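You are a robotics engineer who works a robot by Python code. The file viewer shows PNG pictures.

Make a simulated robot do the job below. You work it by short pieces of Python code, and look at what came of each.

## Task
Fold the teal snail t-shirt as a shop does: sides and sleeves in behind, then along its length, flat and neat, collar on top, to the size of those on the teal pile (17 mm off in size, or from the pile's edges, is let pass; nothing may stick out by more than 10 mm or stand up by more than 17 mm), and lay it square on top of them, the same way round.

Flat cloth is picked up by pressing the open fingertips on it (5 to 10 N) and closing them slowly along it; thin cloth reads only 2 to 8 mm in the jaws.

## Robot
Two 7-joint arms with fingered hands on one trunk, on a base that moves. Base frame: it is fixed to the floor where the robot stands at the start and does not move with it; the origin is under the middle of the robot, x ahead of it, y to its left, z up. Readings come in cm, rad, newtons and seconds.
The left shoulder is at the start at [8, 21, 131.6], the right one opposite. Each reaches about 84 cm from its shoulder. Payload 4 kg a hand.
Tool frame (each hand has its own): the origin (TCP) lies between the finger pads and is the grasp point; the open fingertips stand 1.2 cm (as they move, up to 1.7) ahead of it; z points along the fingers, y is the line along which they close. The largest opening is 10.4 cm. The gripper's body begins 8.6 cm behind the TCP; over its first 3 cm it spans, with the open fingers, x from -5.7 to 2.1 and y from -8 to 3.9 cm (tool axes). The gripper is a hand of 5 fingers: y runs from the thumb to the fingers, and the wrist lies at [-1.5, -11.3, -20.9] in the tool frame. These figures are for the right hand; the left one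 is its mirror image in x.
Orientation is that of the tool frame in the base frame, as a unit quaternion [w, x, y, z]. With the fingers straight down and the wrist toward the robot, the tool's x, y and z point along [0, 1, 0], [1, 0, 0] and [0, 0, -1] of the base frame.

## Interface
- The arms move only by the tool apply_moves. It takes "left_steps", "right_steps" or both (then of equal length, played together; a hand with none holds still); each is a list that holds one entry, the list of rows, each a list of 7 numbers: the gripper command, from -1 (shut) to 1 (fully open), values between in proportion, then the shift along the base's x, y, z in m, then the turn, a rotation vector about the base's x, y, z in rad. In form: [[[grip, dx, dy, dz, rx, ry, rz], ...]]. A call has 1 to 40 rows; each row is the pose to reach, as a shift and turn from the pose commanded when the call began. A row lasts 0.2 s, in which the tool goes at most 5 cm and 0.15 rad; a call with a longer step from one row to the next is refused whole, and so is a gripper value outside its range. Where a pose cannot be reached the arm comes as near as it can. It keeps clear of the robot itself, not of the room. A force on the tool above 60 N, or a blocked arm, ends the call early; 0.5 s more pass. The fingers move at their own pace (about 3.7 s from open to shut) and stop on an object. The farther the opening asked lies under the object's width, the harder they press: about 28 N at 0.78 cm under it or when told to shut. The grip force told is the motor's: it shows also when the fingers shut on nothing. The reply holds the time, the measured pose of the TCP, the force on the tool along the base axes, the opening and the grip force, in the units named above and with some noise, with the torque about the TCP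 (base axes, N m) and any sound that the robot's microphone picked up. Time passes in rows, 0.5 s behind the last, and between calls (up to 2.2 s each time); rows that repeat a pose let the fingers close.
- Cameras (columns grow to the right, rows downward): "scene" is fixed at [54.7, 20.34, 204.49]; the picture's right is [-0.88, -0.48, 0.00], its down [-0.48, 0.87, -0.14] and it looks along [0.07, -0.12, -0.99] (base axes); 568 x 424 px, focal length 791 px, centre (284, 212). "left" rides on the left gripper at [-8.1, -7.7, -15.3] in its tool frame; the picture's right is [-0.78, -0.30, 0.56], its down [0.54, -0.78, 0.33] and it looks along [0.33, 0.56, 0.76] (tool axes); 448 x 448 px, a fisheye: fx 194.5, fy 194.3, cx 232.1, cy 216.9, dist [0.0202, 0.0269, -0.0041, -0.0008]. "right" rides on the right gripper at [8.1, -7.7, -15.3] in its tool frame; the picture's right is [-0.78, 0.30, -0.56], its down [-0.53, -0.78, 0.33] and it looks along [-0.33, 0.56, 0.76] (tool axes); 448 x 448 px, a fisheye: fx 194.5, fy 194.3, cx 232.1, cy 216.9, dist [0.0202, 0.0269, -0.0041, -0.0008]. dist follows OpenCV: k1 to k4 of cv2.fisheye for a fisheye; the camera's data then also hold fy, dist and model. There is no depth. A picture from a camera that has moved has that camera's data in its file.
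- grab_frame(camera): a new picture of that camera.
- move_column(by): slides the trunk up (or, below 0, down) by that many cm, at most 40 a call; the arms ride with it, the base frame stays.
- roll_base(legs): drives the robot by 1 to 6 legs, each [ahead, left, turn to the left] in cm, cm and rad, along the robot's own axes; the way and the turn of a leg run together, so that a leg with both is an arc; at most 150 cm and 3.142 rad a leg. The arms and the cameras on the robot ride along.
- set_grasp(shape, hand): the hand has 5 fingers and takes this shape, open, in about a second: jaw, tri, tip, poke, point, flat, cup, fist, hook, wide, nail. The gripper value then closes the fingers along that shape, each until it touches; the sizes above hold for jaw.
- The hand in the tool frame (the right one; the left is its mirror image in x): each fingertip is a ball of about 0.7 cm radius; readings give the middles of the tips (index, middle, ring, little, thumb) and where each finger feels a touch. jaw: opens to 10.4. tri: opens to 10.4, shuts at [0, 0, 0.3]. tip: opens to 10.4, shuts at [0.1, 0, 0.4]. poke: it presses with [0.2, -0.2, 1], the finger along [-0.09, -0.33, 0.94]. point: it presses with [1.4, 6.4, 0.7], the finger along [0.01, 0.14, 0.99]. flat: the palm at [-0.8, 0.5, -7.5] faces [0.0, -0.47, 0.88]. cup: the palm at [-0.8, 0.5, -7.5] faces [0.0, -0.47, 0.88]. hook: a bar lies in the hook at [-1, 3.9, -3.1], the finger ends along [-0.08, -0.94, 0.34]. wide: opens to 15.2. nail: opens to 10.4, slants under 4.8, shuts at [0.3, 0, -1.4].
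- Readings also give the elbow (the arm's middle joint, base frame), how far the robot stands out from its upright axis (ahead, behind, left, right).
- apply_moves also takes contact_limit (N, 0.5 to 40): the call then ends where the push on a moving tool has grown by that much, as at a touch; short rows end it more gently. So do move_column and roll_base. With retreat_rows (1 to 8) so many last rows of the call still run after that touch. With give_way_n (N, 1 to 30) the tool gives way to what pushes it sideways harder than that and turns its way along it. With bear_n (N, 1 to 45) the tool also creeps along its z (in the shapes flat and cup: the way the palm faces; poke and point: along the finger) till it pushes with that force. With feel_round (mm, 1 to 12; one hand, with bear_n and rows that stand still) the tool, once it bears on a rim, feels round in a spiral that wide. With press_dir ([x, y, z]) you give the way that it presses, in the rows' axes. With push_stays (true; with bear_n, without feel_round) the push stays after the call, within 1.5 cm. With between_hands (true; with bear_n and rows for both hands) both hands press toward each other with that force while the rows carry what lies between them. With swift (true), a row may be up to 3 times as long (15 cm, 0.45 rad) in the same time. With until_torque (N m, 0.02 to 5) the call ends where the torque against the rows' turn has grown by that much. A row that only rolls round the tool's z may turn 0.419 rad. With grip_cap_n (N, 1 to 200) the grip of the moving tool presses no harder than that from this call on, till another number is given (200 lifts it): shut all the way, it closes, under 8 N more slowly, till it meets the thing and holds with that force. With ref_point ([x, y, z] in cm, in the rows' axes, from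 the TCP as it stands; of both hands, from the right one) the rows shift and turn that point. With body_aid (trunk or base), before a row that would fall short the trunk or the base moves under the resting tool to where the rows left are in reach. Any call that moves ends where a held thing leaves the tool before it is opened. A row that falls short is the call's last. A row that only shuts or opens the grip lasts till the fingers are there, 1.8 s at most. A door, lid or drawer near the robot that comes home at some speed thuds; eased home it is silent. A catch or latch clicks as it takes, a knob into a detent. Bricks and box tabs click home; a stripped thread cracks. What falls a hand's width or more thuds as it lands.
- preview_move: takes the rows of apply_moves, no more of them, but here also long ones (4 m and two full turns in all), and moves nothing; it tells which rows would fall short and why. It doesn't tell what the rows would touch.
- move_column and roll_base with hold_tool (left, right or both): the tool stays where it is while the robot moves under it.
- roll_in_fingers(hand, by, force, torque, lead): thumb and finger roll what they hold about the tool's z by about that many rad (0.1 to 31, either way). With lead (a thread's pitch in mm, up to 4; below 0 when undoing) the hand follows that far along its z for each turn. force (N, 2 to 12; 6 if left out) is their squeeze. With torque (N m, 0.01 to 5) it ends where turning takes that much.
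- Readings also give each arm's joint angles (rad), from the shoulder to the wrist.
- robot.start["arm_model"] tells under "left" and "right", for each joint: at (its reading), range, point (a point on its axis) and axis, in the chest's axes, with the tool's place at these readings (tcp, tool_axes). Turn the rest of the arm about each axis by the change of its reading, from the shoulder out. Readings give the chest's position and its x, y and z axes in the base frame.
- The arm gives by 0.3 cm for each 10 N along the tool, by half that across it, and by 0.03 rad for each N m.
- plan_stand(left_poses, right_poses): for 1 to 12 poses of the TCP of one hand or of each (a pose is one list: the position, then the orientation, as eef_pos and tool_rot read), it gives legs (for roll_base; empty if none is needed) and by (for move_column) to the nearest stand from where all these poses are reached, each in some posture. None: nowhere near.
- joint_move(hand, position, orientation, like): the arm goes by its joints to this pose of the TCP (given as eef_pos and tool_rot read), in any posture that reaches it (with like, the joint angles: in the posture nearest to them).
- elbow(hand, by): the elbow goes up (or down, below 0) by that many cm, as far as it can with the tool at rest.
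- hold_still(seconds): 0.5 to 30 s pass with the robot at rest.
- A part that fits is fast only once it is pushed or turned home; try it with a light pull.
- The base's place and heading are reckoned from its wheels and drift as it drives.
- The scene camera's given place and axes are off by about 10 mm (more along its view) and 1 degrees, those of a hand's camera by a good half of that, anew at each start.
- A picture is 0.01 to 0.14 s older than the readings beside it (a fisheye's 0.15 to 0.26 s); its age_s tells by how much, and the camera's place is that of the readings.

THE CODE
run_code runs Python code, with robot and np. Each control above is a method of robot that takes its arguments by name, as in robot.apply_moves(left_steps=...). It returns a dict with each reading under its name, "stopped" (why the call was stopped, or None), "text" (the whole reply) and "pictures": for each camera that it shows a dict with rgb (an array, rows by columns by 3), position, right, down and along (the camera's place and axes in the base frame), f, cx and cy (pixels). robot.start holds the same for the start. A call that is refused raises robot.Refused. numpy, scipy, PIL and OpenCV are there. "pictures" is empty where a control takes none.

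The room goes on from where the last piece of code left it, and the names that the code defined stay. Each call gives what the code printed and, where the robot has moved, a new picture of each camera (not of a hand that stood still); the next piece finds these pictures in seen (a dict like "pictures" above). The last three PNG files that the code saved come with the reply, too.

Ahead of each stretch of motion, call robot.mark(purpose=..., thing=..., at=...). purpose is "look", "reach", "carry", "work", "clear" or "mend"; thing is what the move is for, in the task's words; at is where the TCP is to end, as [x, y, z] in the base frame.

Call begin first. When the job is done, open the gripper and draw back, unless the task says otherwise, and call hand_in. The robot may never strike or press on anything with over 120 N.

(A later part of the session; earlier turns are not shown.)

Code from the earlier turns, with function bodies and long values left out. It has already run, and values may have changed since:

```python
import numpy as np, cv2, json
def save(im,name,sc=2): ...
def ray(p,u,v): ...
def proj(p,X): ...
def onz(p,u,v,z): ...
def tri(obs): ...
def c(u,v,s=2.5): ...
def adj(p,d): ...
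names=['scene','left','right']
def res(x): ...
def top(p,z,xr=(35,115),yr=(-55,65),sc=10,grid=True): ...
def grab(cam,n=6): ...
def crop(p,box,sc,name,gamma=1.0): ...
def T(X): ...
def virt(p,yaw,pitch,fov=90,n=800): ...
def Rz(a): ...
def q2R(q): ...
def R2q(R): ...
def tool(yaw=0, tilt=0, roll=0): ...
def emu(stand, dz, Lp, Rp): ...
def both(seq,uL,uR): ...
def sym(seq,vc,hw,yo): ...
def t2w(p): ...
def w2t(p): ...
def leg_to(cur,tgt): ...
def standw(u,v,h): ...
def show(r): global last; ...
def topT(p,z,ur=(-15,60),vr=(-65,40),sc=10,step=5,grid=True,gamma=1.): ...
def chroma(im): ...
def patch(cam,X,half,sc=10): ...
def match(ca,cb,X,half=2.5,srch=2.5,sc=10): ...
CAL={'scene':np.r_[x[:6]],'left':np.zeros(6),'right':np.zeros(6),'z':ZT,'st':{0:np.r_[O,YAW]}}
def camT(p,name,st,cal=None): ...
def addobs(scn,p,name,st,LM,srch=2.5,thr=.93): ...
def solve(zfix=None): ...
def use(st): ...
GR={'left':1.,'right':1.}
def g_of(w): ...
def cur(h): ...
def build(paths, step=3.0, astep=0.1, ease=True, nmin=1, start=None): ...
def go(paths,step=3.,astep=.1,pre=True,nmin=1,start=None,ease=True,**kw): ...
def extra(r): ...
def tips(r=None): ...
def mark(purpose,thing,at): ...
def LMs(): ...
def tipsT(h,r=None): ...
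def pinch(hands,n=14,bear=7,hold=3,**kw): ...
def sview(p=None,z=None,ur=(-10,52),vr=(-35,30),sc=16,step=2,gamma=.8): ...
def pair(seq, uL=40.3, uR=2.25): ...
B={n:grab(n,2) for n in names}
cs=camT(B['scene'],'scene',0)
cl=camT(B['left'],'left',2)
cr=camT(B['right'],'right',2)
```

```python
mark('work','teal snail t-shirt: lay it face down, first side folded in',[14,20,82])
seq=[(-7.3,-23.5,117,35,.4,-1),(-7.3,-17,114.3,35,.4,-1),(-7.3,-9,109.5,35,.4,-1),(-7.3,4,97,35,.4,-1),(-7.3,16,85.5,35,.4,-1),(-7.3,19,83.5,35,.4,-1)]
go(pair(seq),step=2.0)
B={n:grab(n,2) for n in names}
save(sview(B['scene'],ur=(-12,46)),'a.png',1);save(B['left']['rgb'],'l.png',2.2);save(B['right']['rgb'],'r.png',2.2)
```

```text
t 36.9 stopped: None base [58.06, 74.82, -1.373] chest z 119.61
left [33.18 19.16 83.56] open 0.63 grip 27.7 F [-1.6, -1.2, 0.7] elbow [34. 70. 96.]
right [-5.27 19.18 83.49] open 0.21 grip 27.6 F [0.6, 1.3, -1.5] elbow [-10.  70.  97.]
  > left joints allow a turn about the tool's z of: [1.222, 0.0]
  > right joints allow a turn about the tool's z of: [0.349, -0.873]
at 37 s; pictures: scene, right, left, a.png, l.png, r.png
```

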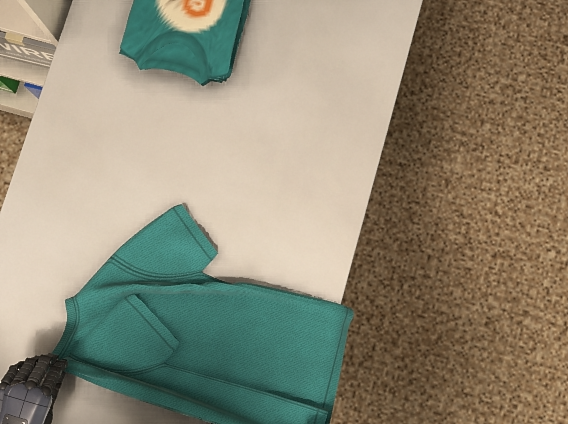

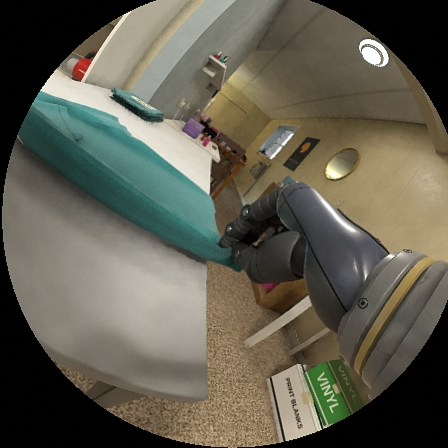

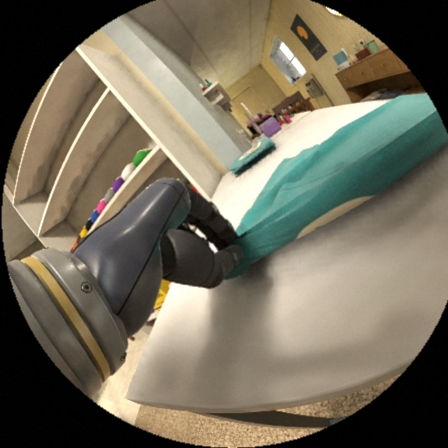

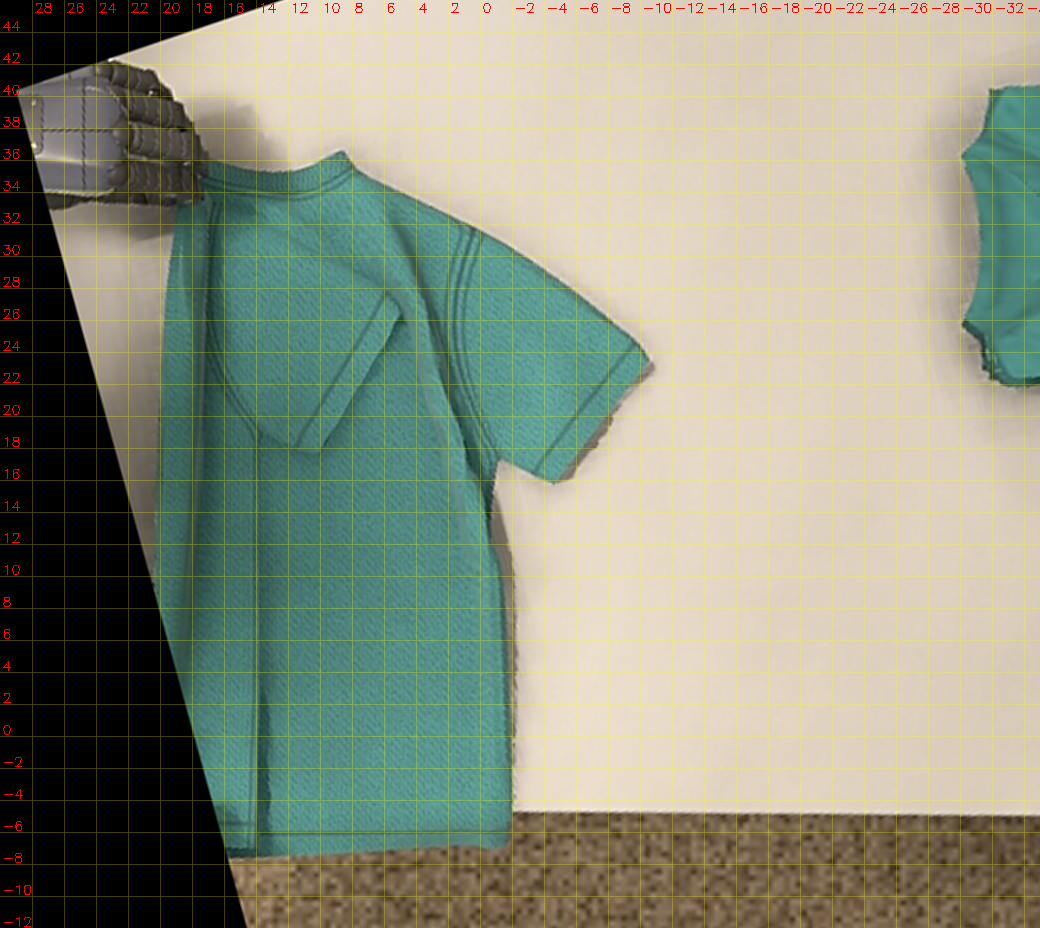

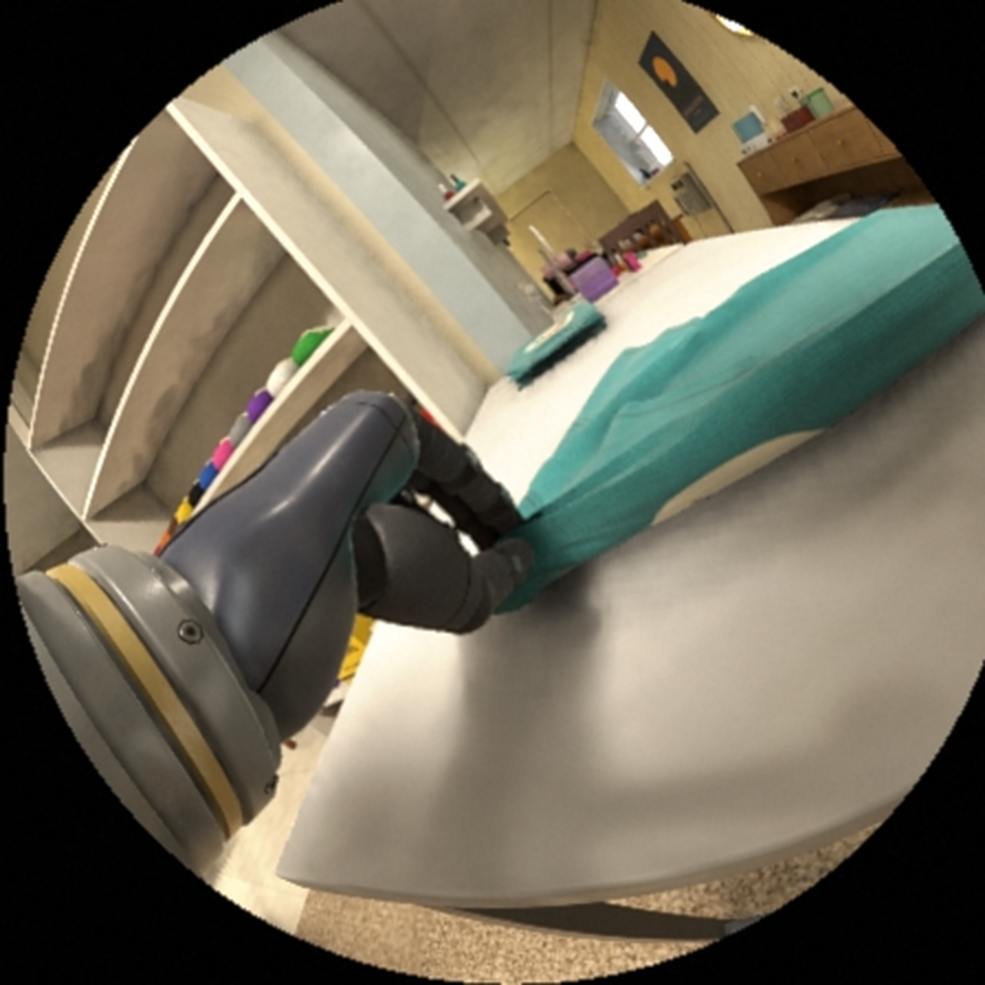

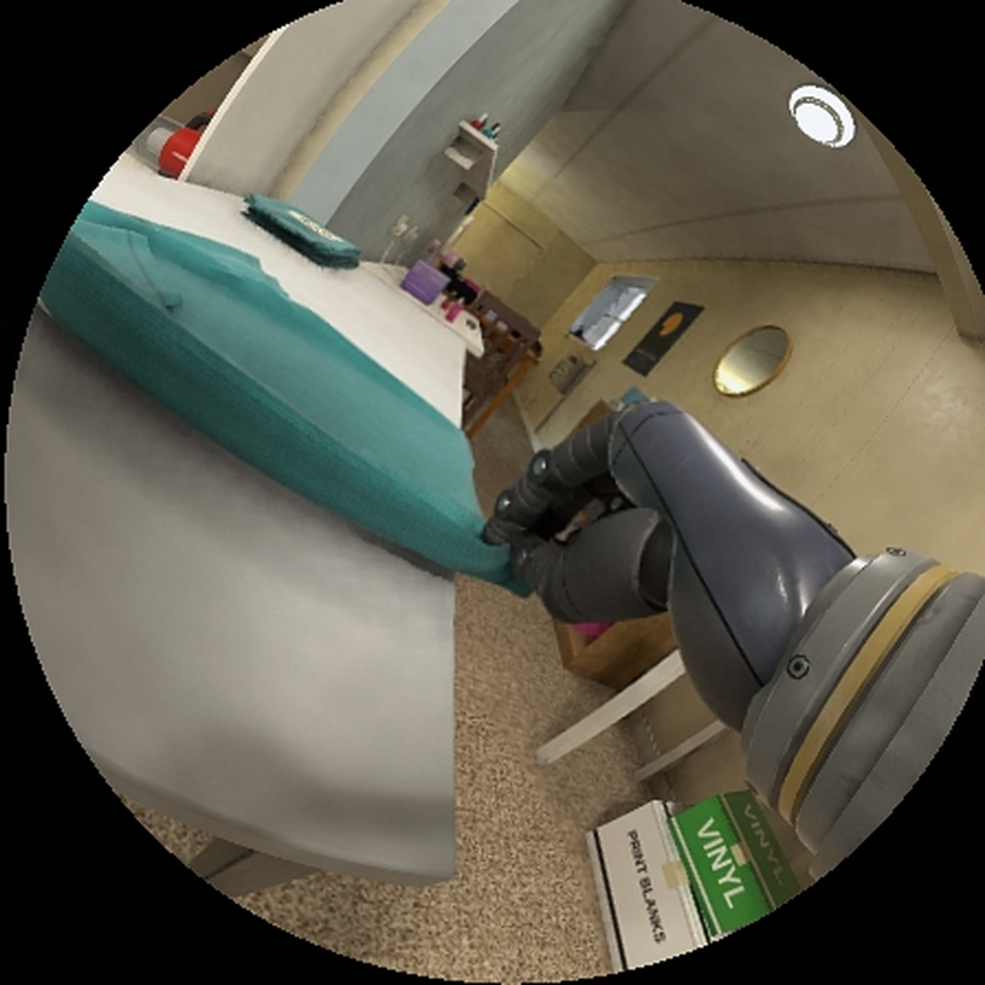

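```python
B={n:grab(n,6) for n in names}
crop(B['scene'],(190,250,370,350),8,'a.png',.7);crop(B['scene'],(50,190,240,390),6,'b.png',.7);crop(B['right'],(20,80,240,260),6,'c.png',.8)
```

```text
at 37 s; pictures: a.png, b.png, c.png
```

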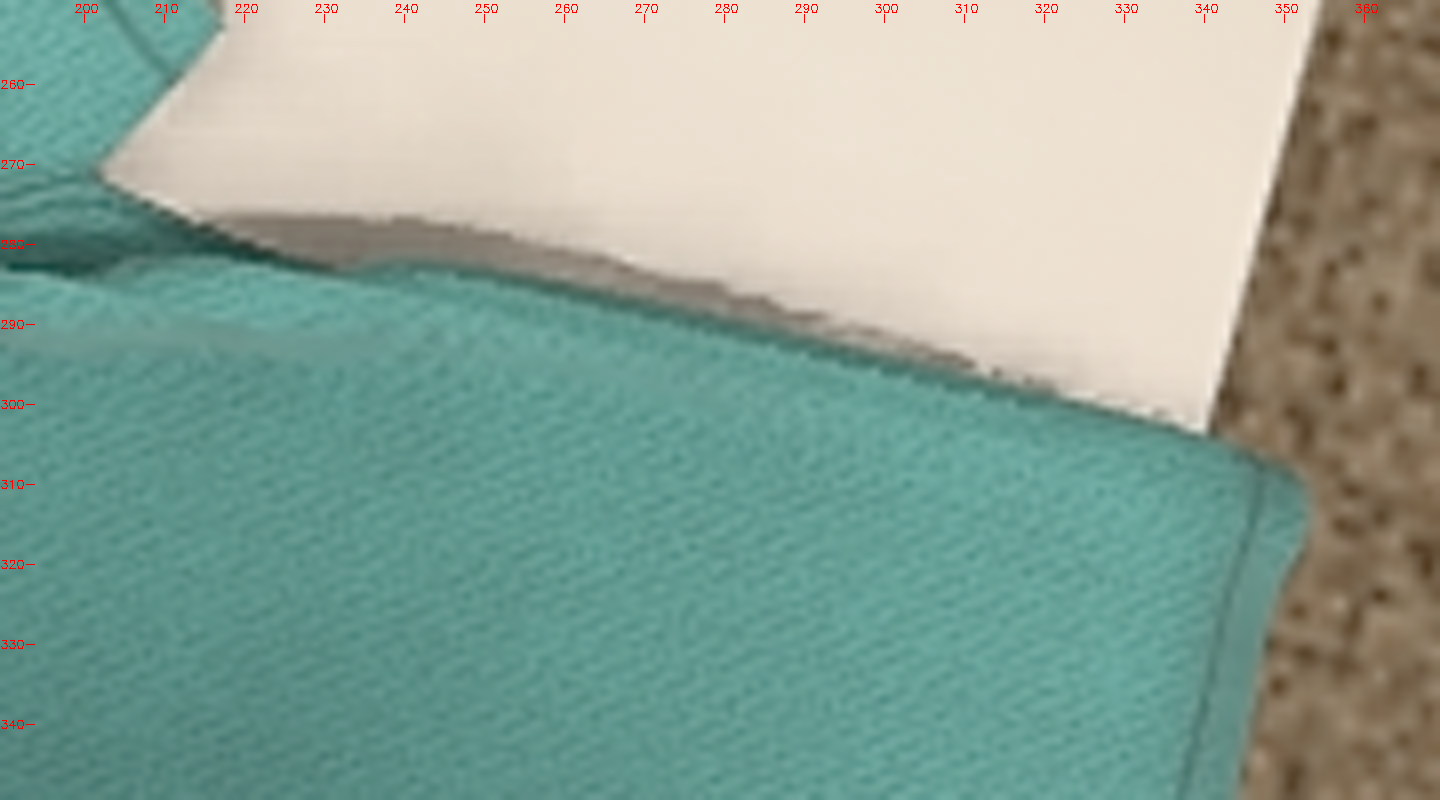

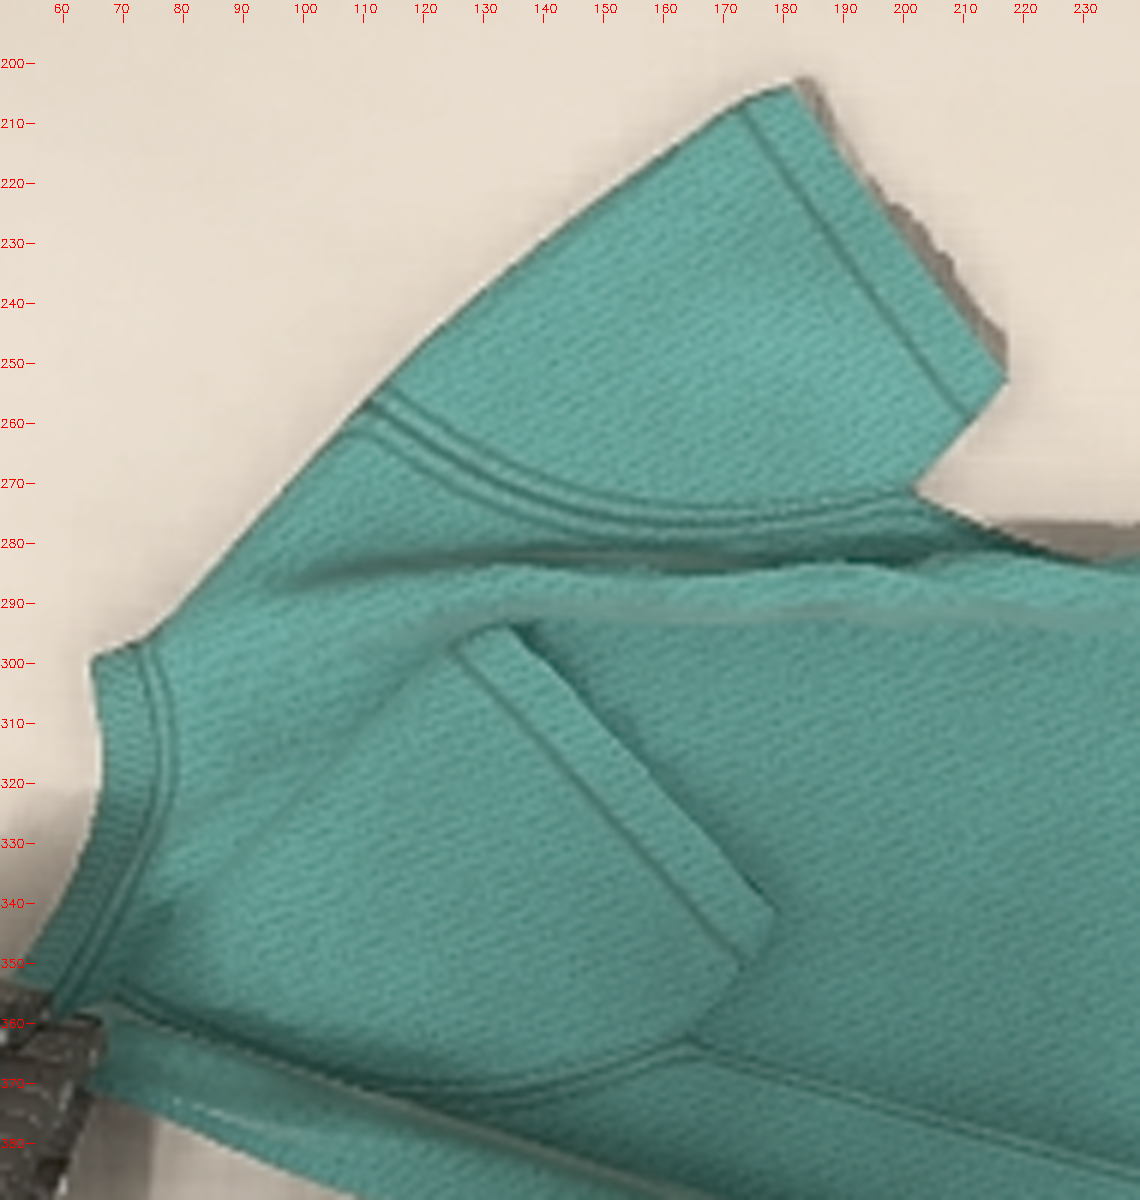

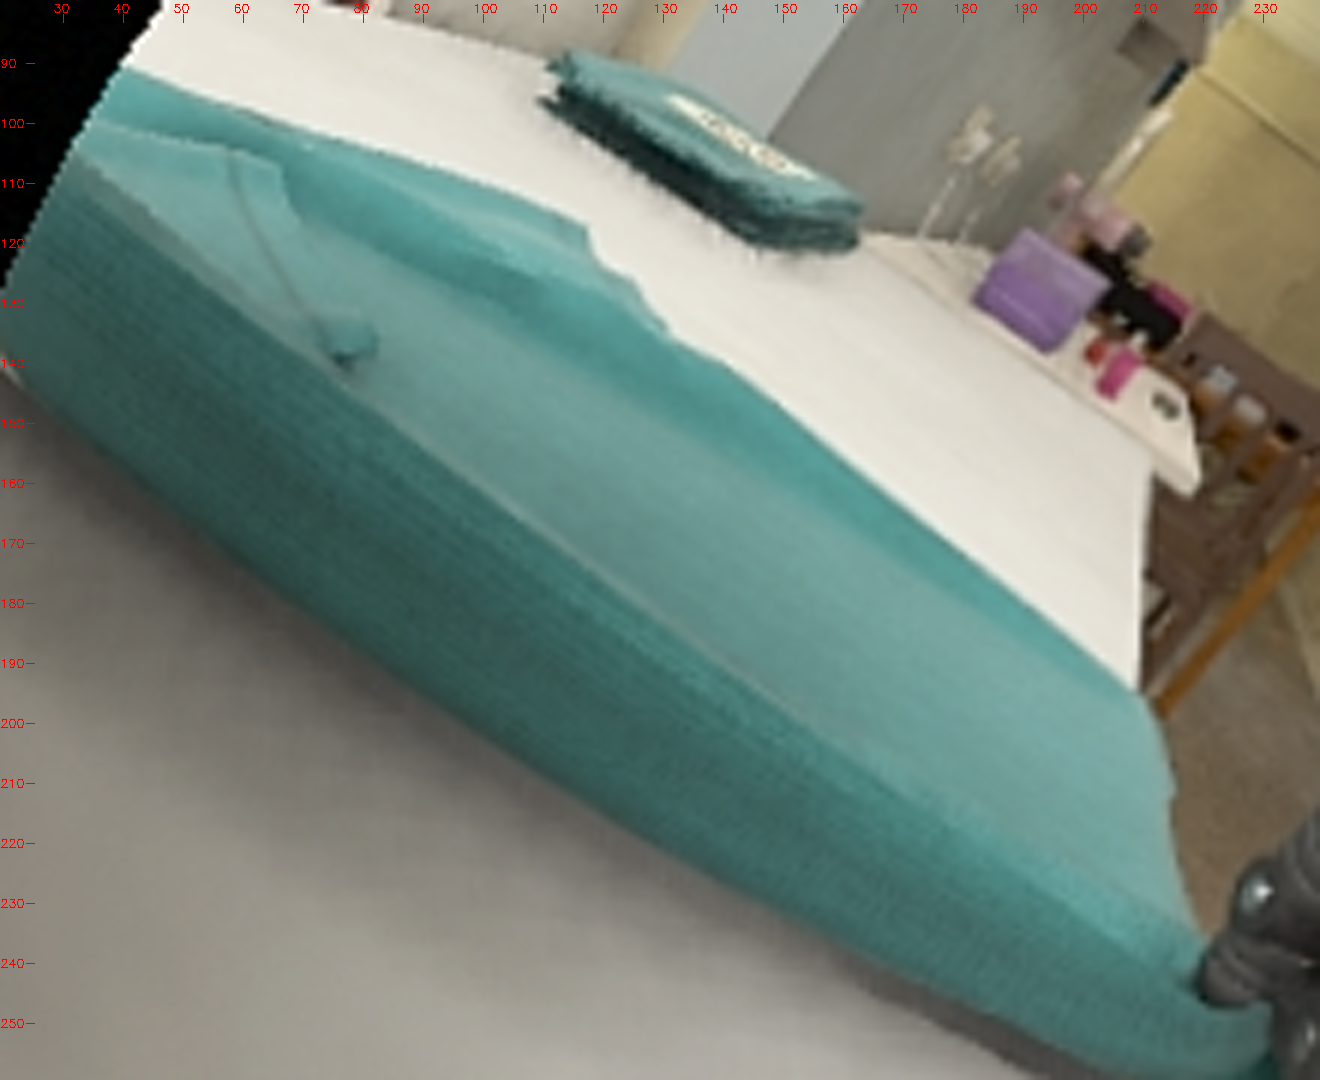

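```python
go(pair([(-7.3,20.5,82.1,32,.4,-1)]),step=.8,contact_limit=8)
mark('clear','teal snail t-shirt, first side fold',[14,24,92])
go(pair([(-7.3,20.7,82.3,32,.3,g_of(1.5)),(-7.3,21.3,82.9,30,.3,g_of(4))]),nmin=9,ease=False)
B={n:grab(n,2) for n in names}
crop(B['left'],(130,150,350,350),4,'l.png');crop(B['right'],(120,150,340,350),4,'r.png');tips()
```

```text
t 38.7 stopped: None base [58.06, 74.82, -1.373] chest z 119.61
left [33.23 20.41 82.13] open 0.63 grip 28.3 F [-3.0, -3.0, 0.5] elbow [35. 71. 97.]
right [-5.25 20.44 82.11] open 0.21 grip 27.7 F [0.8, 1.0, -0.7] elbow [-10.  71.  97.]
  > left joints allow a turn about the tool's z of: [1.222, 0.0]
  > right joints allow a turn about the tool's z of: [0.349, -0.698]
t 41.6 stopped: None base [58.06, 74.82, -1.373] chest z 119.61
left [33.21 21.27 82.75] open 3.93 grip 0.1 F [-1.0, -1.7, 0.0] elbow [35. 72. 97.]
right [-5.17 21.22 82.84] open 3.78 grip 0.0 F [-2.2, 2.3, -0.6] elbow [-12.  71.  98.]
  > left joints allow a turn about the tool's z of: [2.094, 0.0]
  > right joints allow a turn about the tool's z of: [0.524, -0.698]
left 3.93 [[-0.54, 2.7, 0.36], [1.08, 2.79, 0.42], [2.68, 2.79, -0.01], [4.23, 2.91, -1.15], [0.04, -2.65, 0.29]]
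right 3.78 [[0.66, 2.69, 0.33], [-1.13, 2.61, 0.43], [-2.76, 2.78, -0.06], [-4.27, 3.01, -1.16], [-0.02, -2.78, 0.24]]
at 42 s; pictures: scene, right, left, l.png, r.png
```

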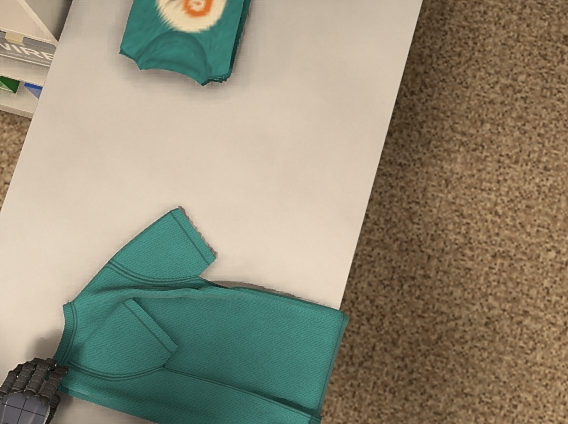

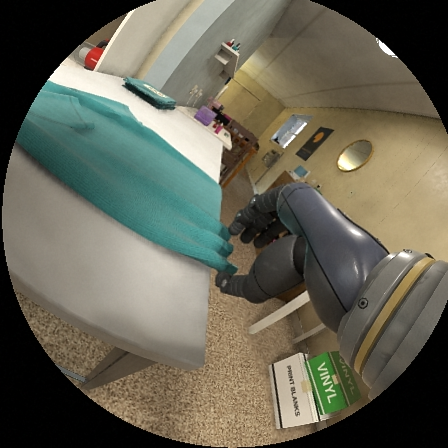

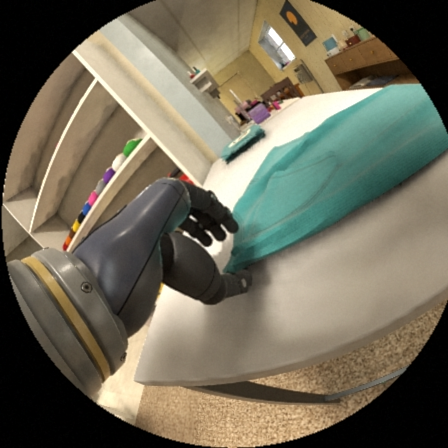

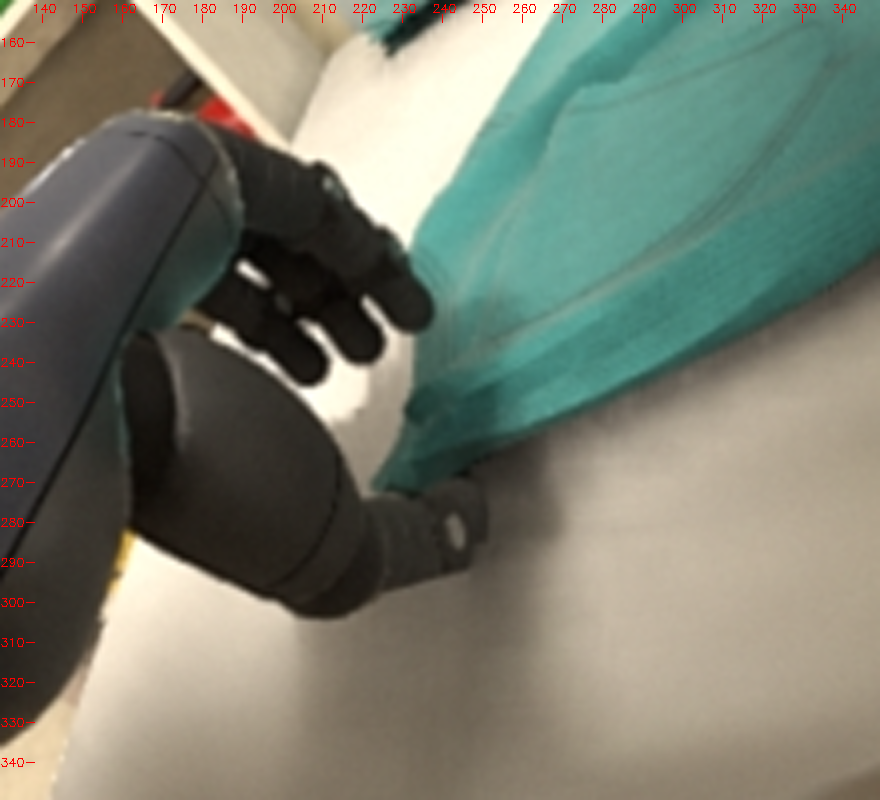

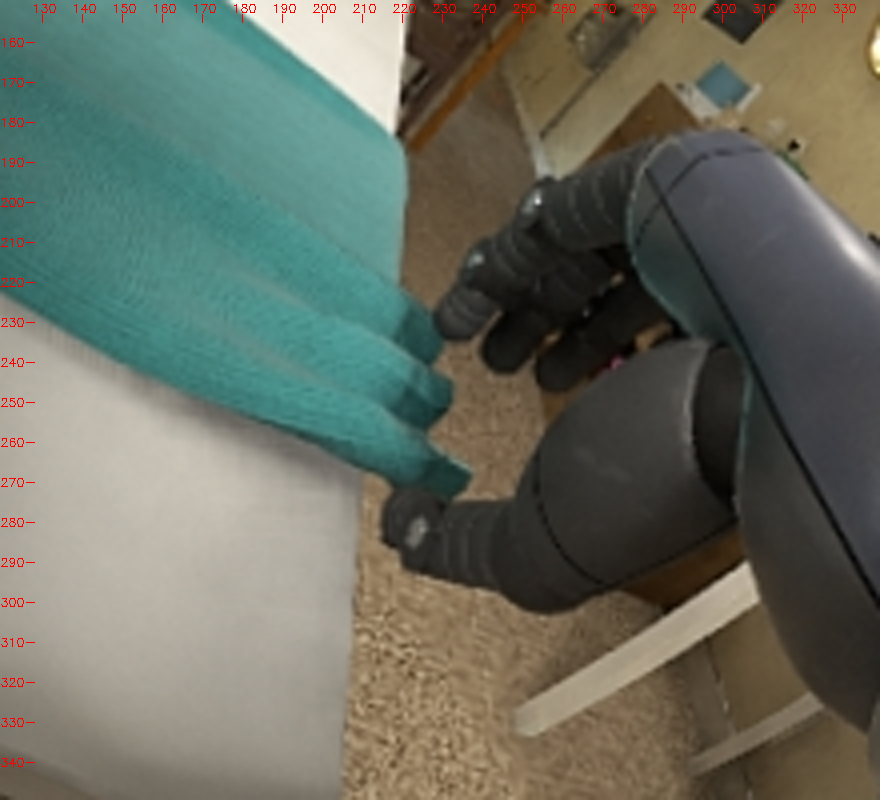

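```python
mark('reach','teal snail t-shirt, second sleeve and hem corner',[12,4,95])
go(pair([(-7.3,23,85.5,28,0,g_of(4)),(-6,20,92,15,0,g_of(3.5)),(-5,10,95,0,-2,g_of(3))]),step=2.5)
B={n:grab(n,4) for n in names}
def hview(p,n,st,z=None,ur=(-12,42),vr=(-14,30),sc=16,step=2,gamma=.8): return topT(camT(p,n,st),z or CAL['z'],ur,vr,sc,step,gamma=gamma)
save(np.hstack([sview(B['scene'],CAL['z']+.3,(-12,42),(-14,30)),hview(B['right'],'right',2,CAL['z']+.3)]),'a.png',1)
save(B['left']['rgb'],'l.png',2.4);save(B['right']['rgb'],'r.png',2.4)
```

```text
t 44.4 stopped: None base [58.06, 74.82, -1.373] chest z 119.56
left [34.43 10.   95.08] open 3.12 grip 0.0 F [-1.0, -1.9, -1.3] elbow [43. 39. 93.]
right [-1.75  9.99 95.12] open 3.03 grip 0.1 F [0.1, 0.5, -0.3] elbow [10. 39. 96.]
  > left joints allow a turn about the tool's z of: [3.665, -0.698]
  > right joints allow a turn about the tool's z of: [3.316, -0.698]
at 44 s; pictures: scene, right, left, a.png, l.png, r.png
```

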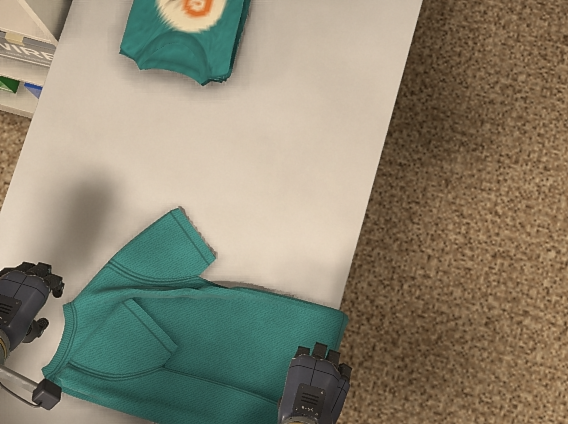

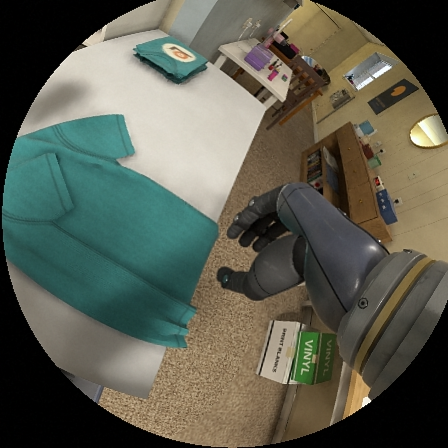

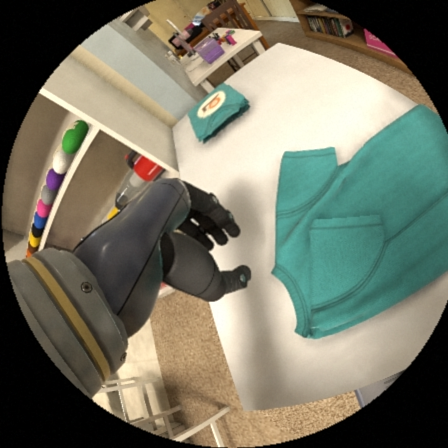

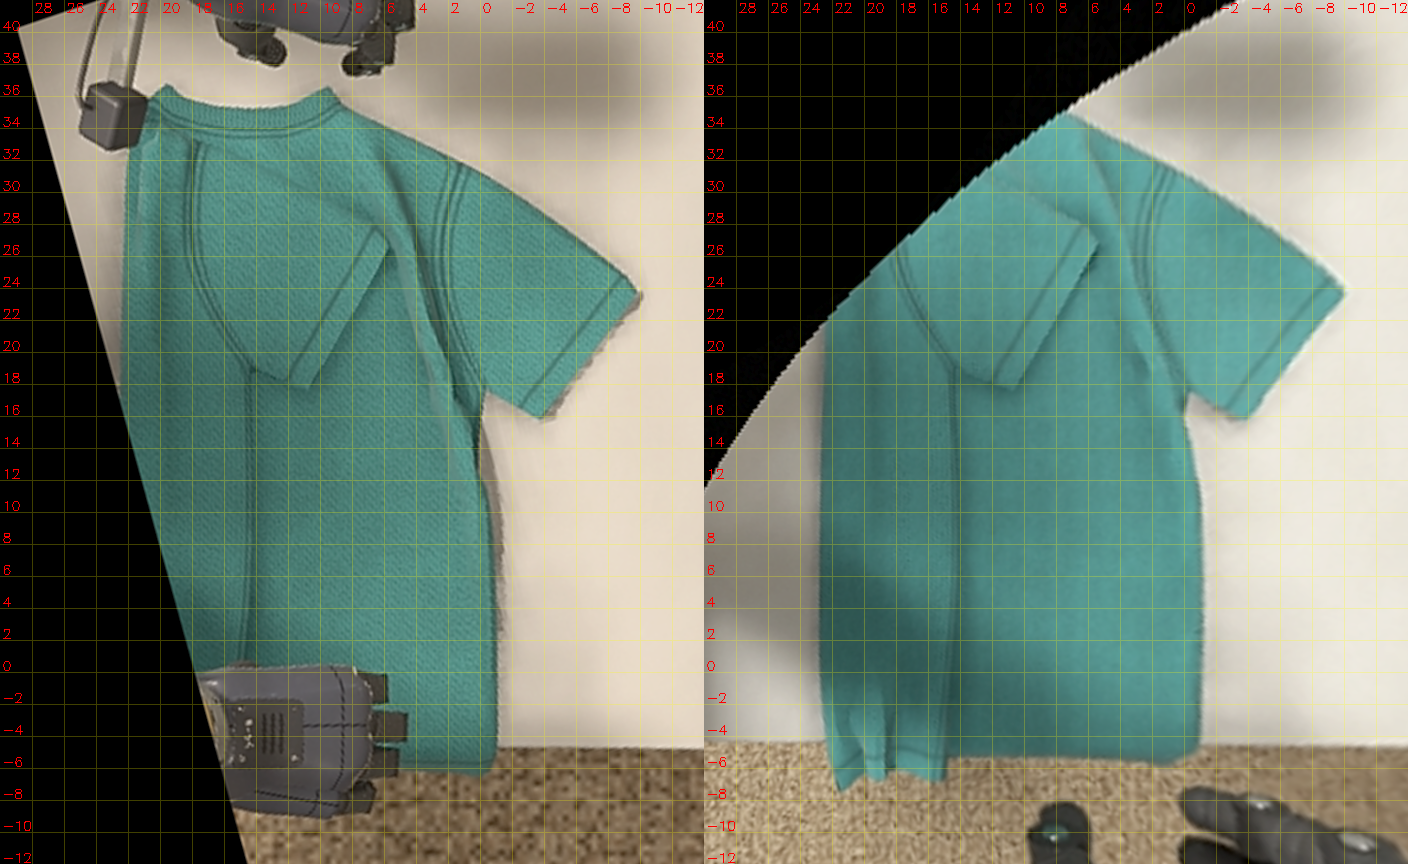

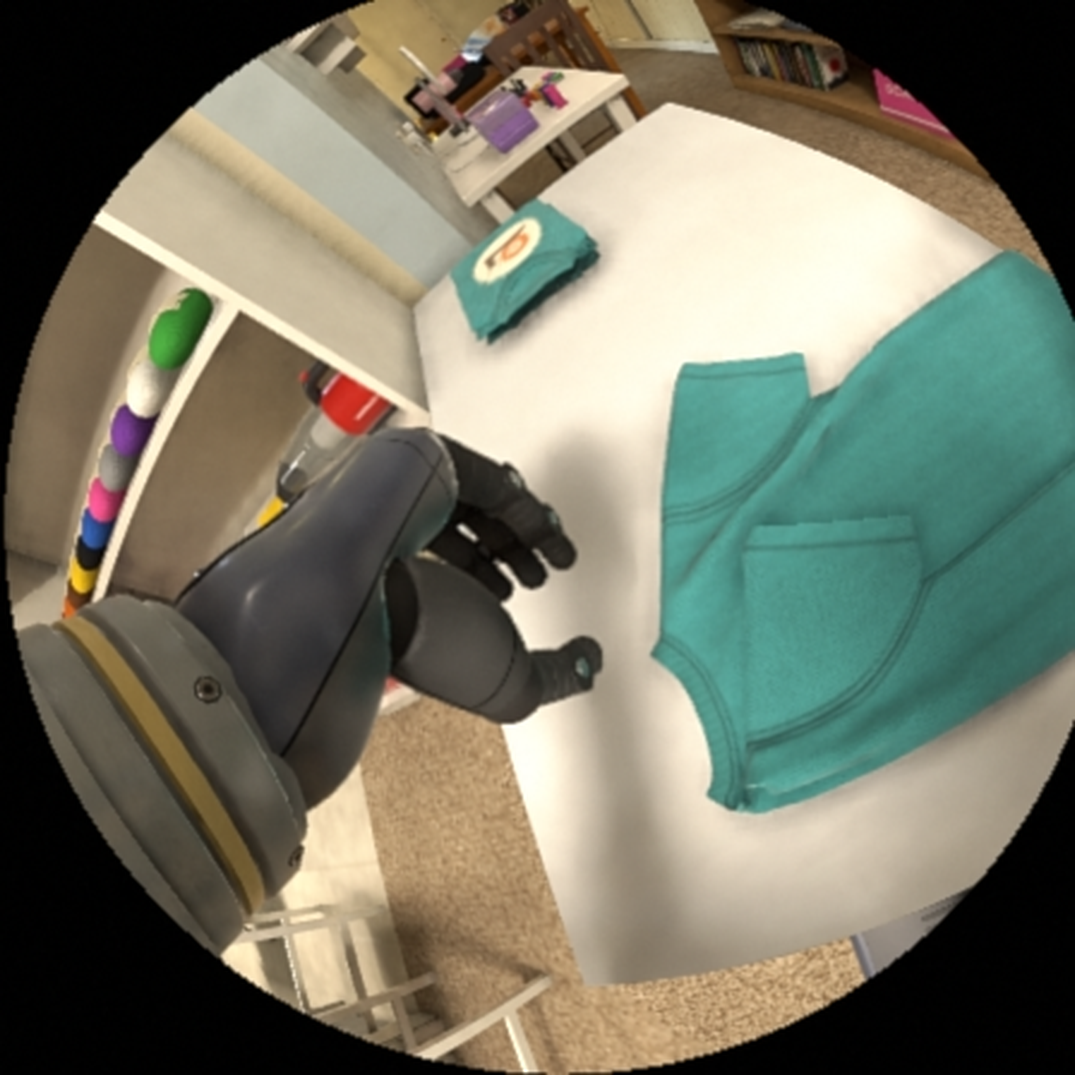

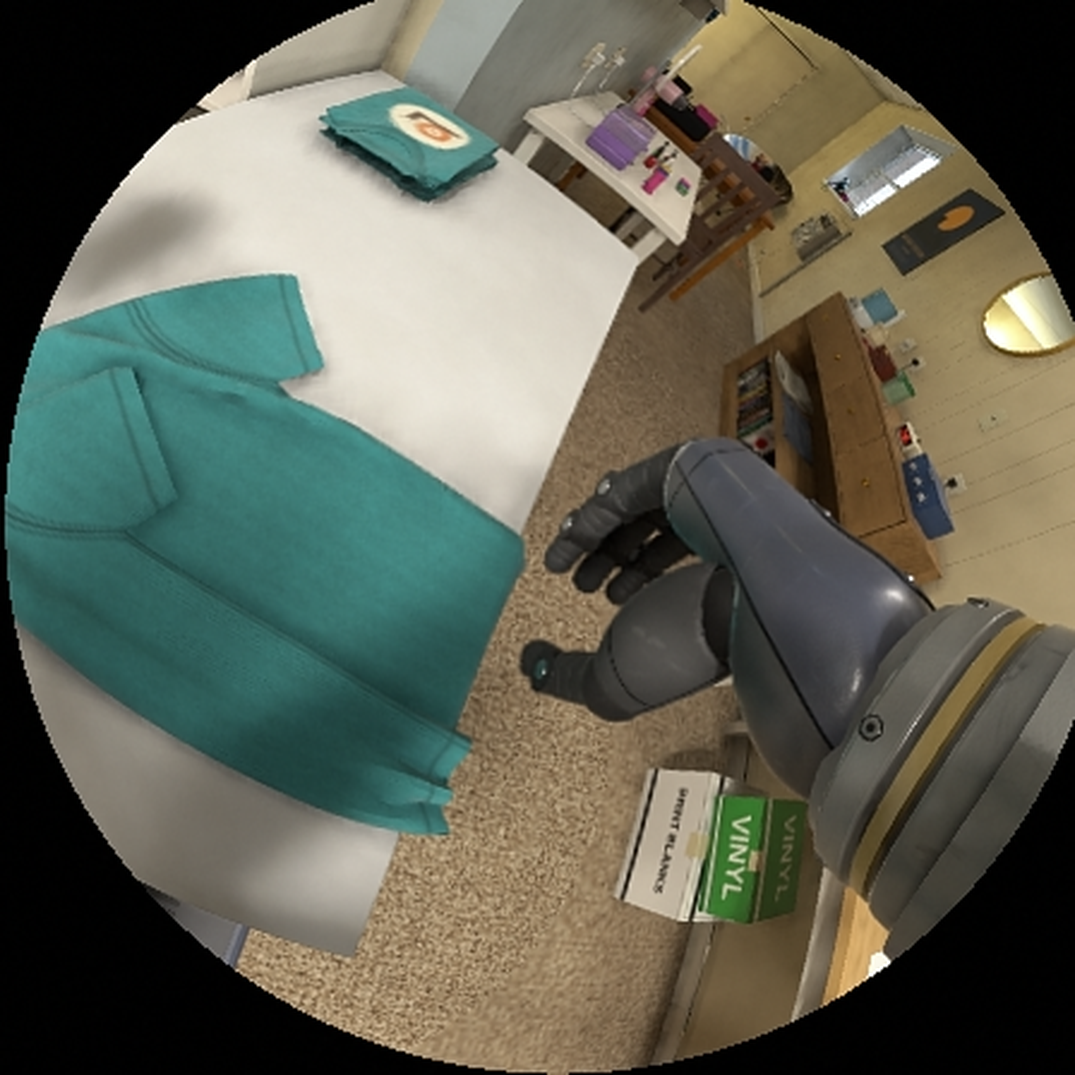

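```python
mark('reach','teal snail t-shirt, second sleeve cuff and hem corner',[9,-2.6,81.3])
RL=tool(-128,1);RR=tool(-90,1)
go({'left':[((23,-3.5,88),tool(-120,1),g_of(2.4)),((21.1,-5.1,83),RL,g_of(2.4))],'right':[((-2.9,1,88),RR,g_of(2.1)),((-2.9,-.25,83),RR,g_of(2.1))]},step=2.2)
tips()
B={n:grab(n,3) for n in names}
for h in('left','right'):
    cam=camT(B[h],h,2);im=B[h]['rgb'].copy();q=dict(B[h]);
    T_=tipsT(h);print(np.round(T_,2))
    im=cv2.resize(im,None,fx=5,fy=5,interpolation=cv2.INTER_CUBIC)
    for t in T_[[0,1,4]]:
        a=proj(cam,[t[0],t[1],CAL['z']]);cv2.circle(im,(int(a[0]*5+2),int(a[1]*5+2)),6,(255,0,0),2)
    save(im[700:1750,650:1750],h[0]+'.png',1)
```

```text
t 47.8 stopped: None base [58.06, 74.82, -1.373] chest z 119.53
left [21.04 -5.18 82.85] open 2.67 grip 0.1 F [-0.4, -1.4, -1.0] elbow [40. 31. 98.]
right [-2.87 -0.32 82.87] open 2.01 grip 0.1 F [0.1, 0.4, 0.9] elbow [ 8. 38. 96.]
  > left joints allow a turn about the tool's z of: [0.698, -1.745]
  > right joints allow a turn about the tool's z of: [2.094, -1.92]
left 2.67 [[-0.52, 1.83, 0.37], [1.09, 1.92, 0.39], [2.7, 1.93, 0.01], [4.3, 2.23, -1.25], [0.01, -2.11, 0.27]]
right 2.01 [[0.6, 1.71, 0.4], [-1.13, 1.8, 0.35], [-2.8, 1.73, -0.07], [-4.34, 2.08, -1.23], [0.0, -1.78, 0.26]]
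[[19.49 -6.3  82.51]
 [20.7  -7.37 82.48]
 [21.97 -8.37 82.86]
 [23.06 -9.58 84.11]
 [22.34 -3.53 82.55]]
[[-2.27 -2.04 82.5 ]
 [-4.   -2.12 82.55]
 [-5.68 -2.04 82.96]
 [-7.22 -2.36 84.12]
 [-2.85  1.45 82.58]]
at 48 s; pictures: scene, right, left, l.png, r.png
```

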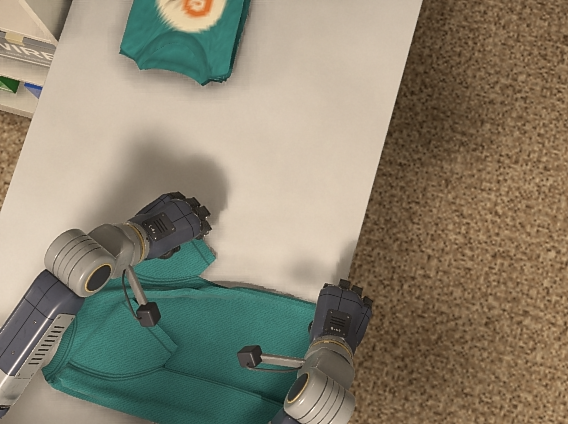

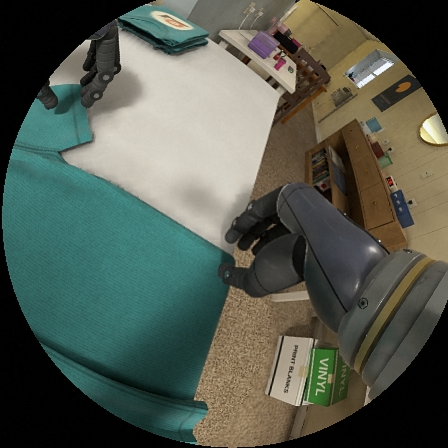

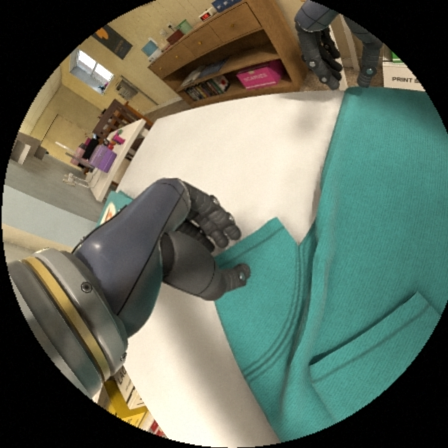

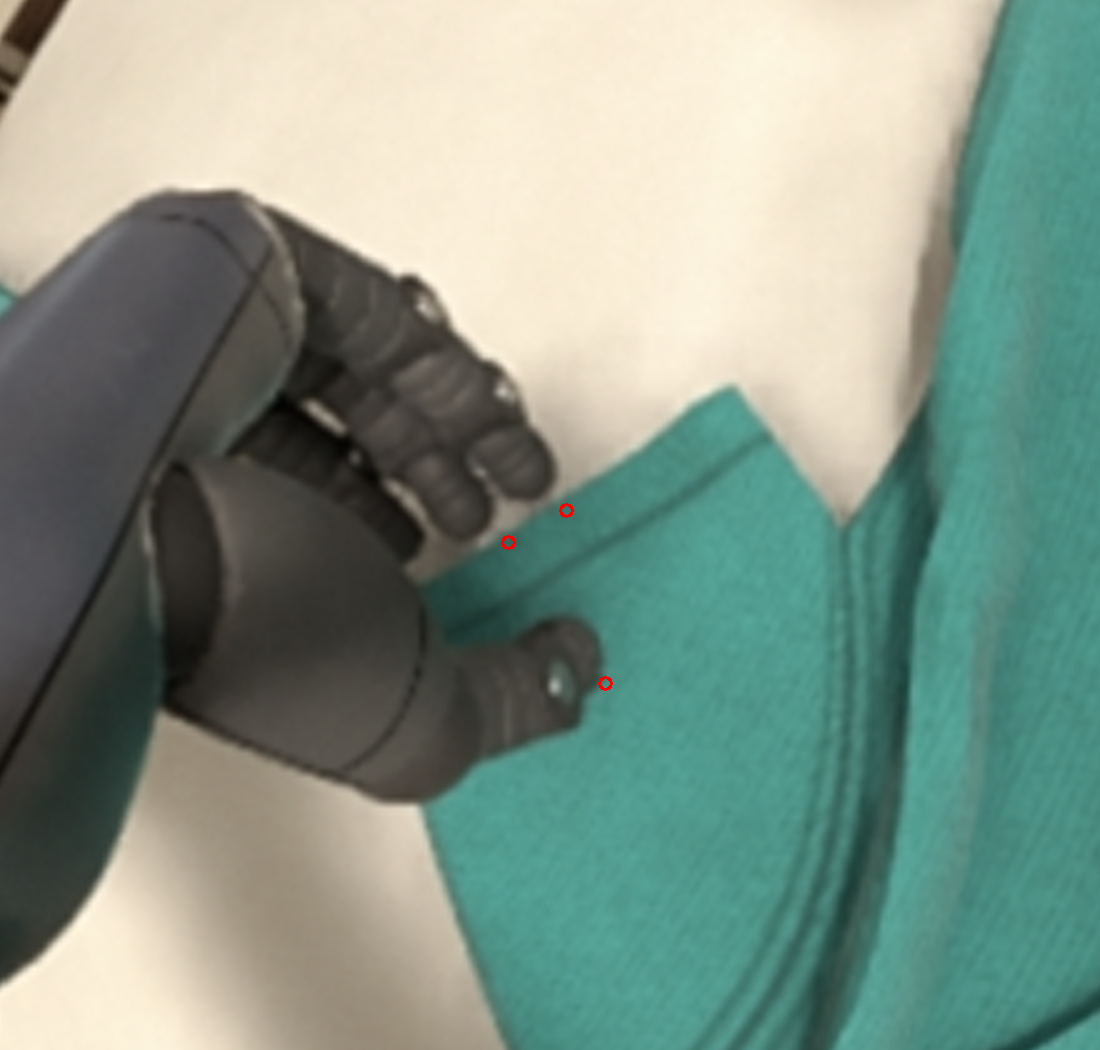

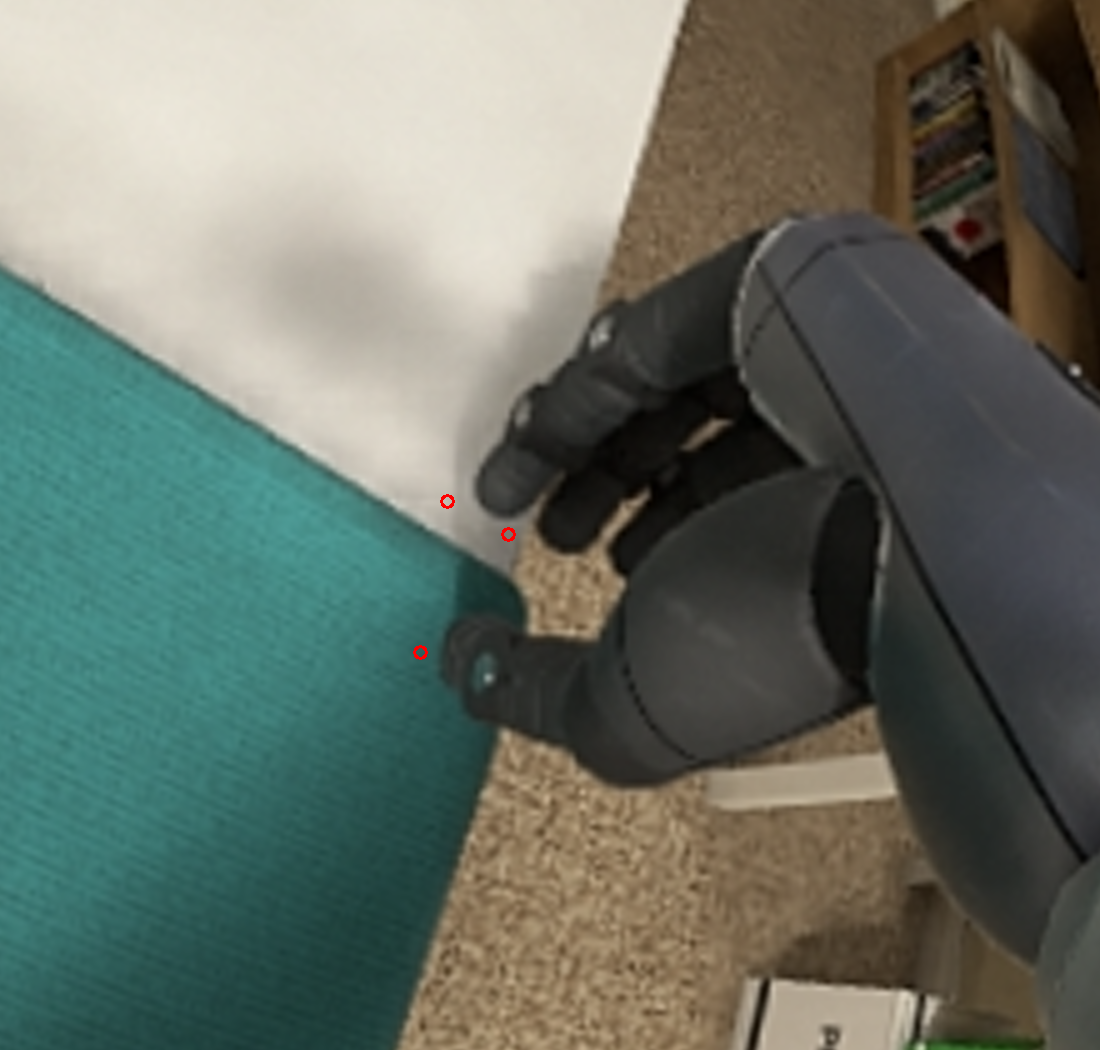

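```python
mark('work','teal snail t-shirt: pinch second sleeve and hem corner',[9,-2.6,81.3])
go({'left':[((21.1,-5.1,81.55),RL,GR['left'])],'right':[((-2.8,0.,81.5),RR,GR['right'])]},step=.5,pre=False)
r_=robot.apply_moves(left_steps=[[[GR['left'],0,0,0,0,0,0]]*3],right_steps=[[[GR['right'],0,0,0,0,0,0]]*3],bear_n=7);show(r_)
pinch(['left','right'],n=8,hold=2,grip_cap_n=14)
B={n:grab(n,2) for n in names}
crop(B['left'],(150,170,330,350),5,'l.png');crop(B['right'],(140,170,320,350),5,'r.png')
```

```text
t 49.8 stopped: None base [58.06, 74.82, -1.373] chest z 119.53
left [21.07 -5.07 81.64] open 2.28 grip 0.1 F [0.2, 0.5, 0.5] elbow [40. 31. 98.]
right [-2.81  0.09 81.55] open 2.01 grip 0.0 F [0.2, 1.0, 1.1] elbow [ 8. 38. 95.]
  > left joints allow a turn about the tool's z of: [0.698, -1.745]
  > right joints allow a turn about the tool's z of: [2.094, -1.92]
t 50.8 stopped: None base [58.06, 74.82, -1.373] chest z 119.54
left [21.04 -5.13 81.33] open 2.49 grip 0.1 F [-1.1, 1.2, 5.1] elbow [40. 31. 98.]
right [-2.81  0.1  81.32] open 2.04 grip 0.0 F [0.4, 1.9, 5.4] elbow [ 8. 38. 95.]
t 54.7 stopped: None base [58.06, 74.82, -1.373] chest z 119.53
left [21.02 -5.17 81.24] open 0.42 grip 13.7 F [0.3, -1.1, 7.5] elbow [40. 31. 98.]
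right [-2.75  0.09 81.14] open 0.57 grip 14.1 F [0.3, 1.8, 7.5] elbow [ 8. 39. 95.]
  > right_touch: [[1.01, 1.01, 1.18], -, -, -, -]
  > left joints allow a turn about the tool's z of: [0.698, -1.745]
  > right joints allow a turn about the tool's z of: [2.094, -1.745]
left 0.42 [[-0.53, 0.84, 0.34], [1.15, 0.83, 0.3], [2.75, 0.36, -0.05], [4.25, 0.63, -1.15], [-0.21, -0.57, 0.03]]
right 0.57 [[0.6, 0.99, 0.39], [-1.07, 0.88, 0.32], [-2.83, 0.49, -0.03], [-4.2, 0.73, -1.23], [0.06, -0.4, 0.09]]
at 55 s; pictures: scene, right, left, l.png, r.png
```

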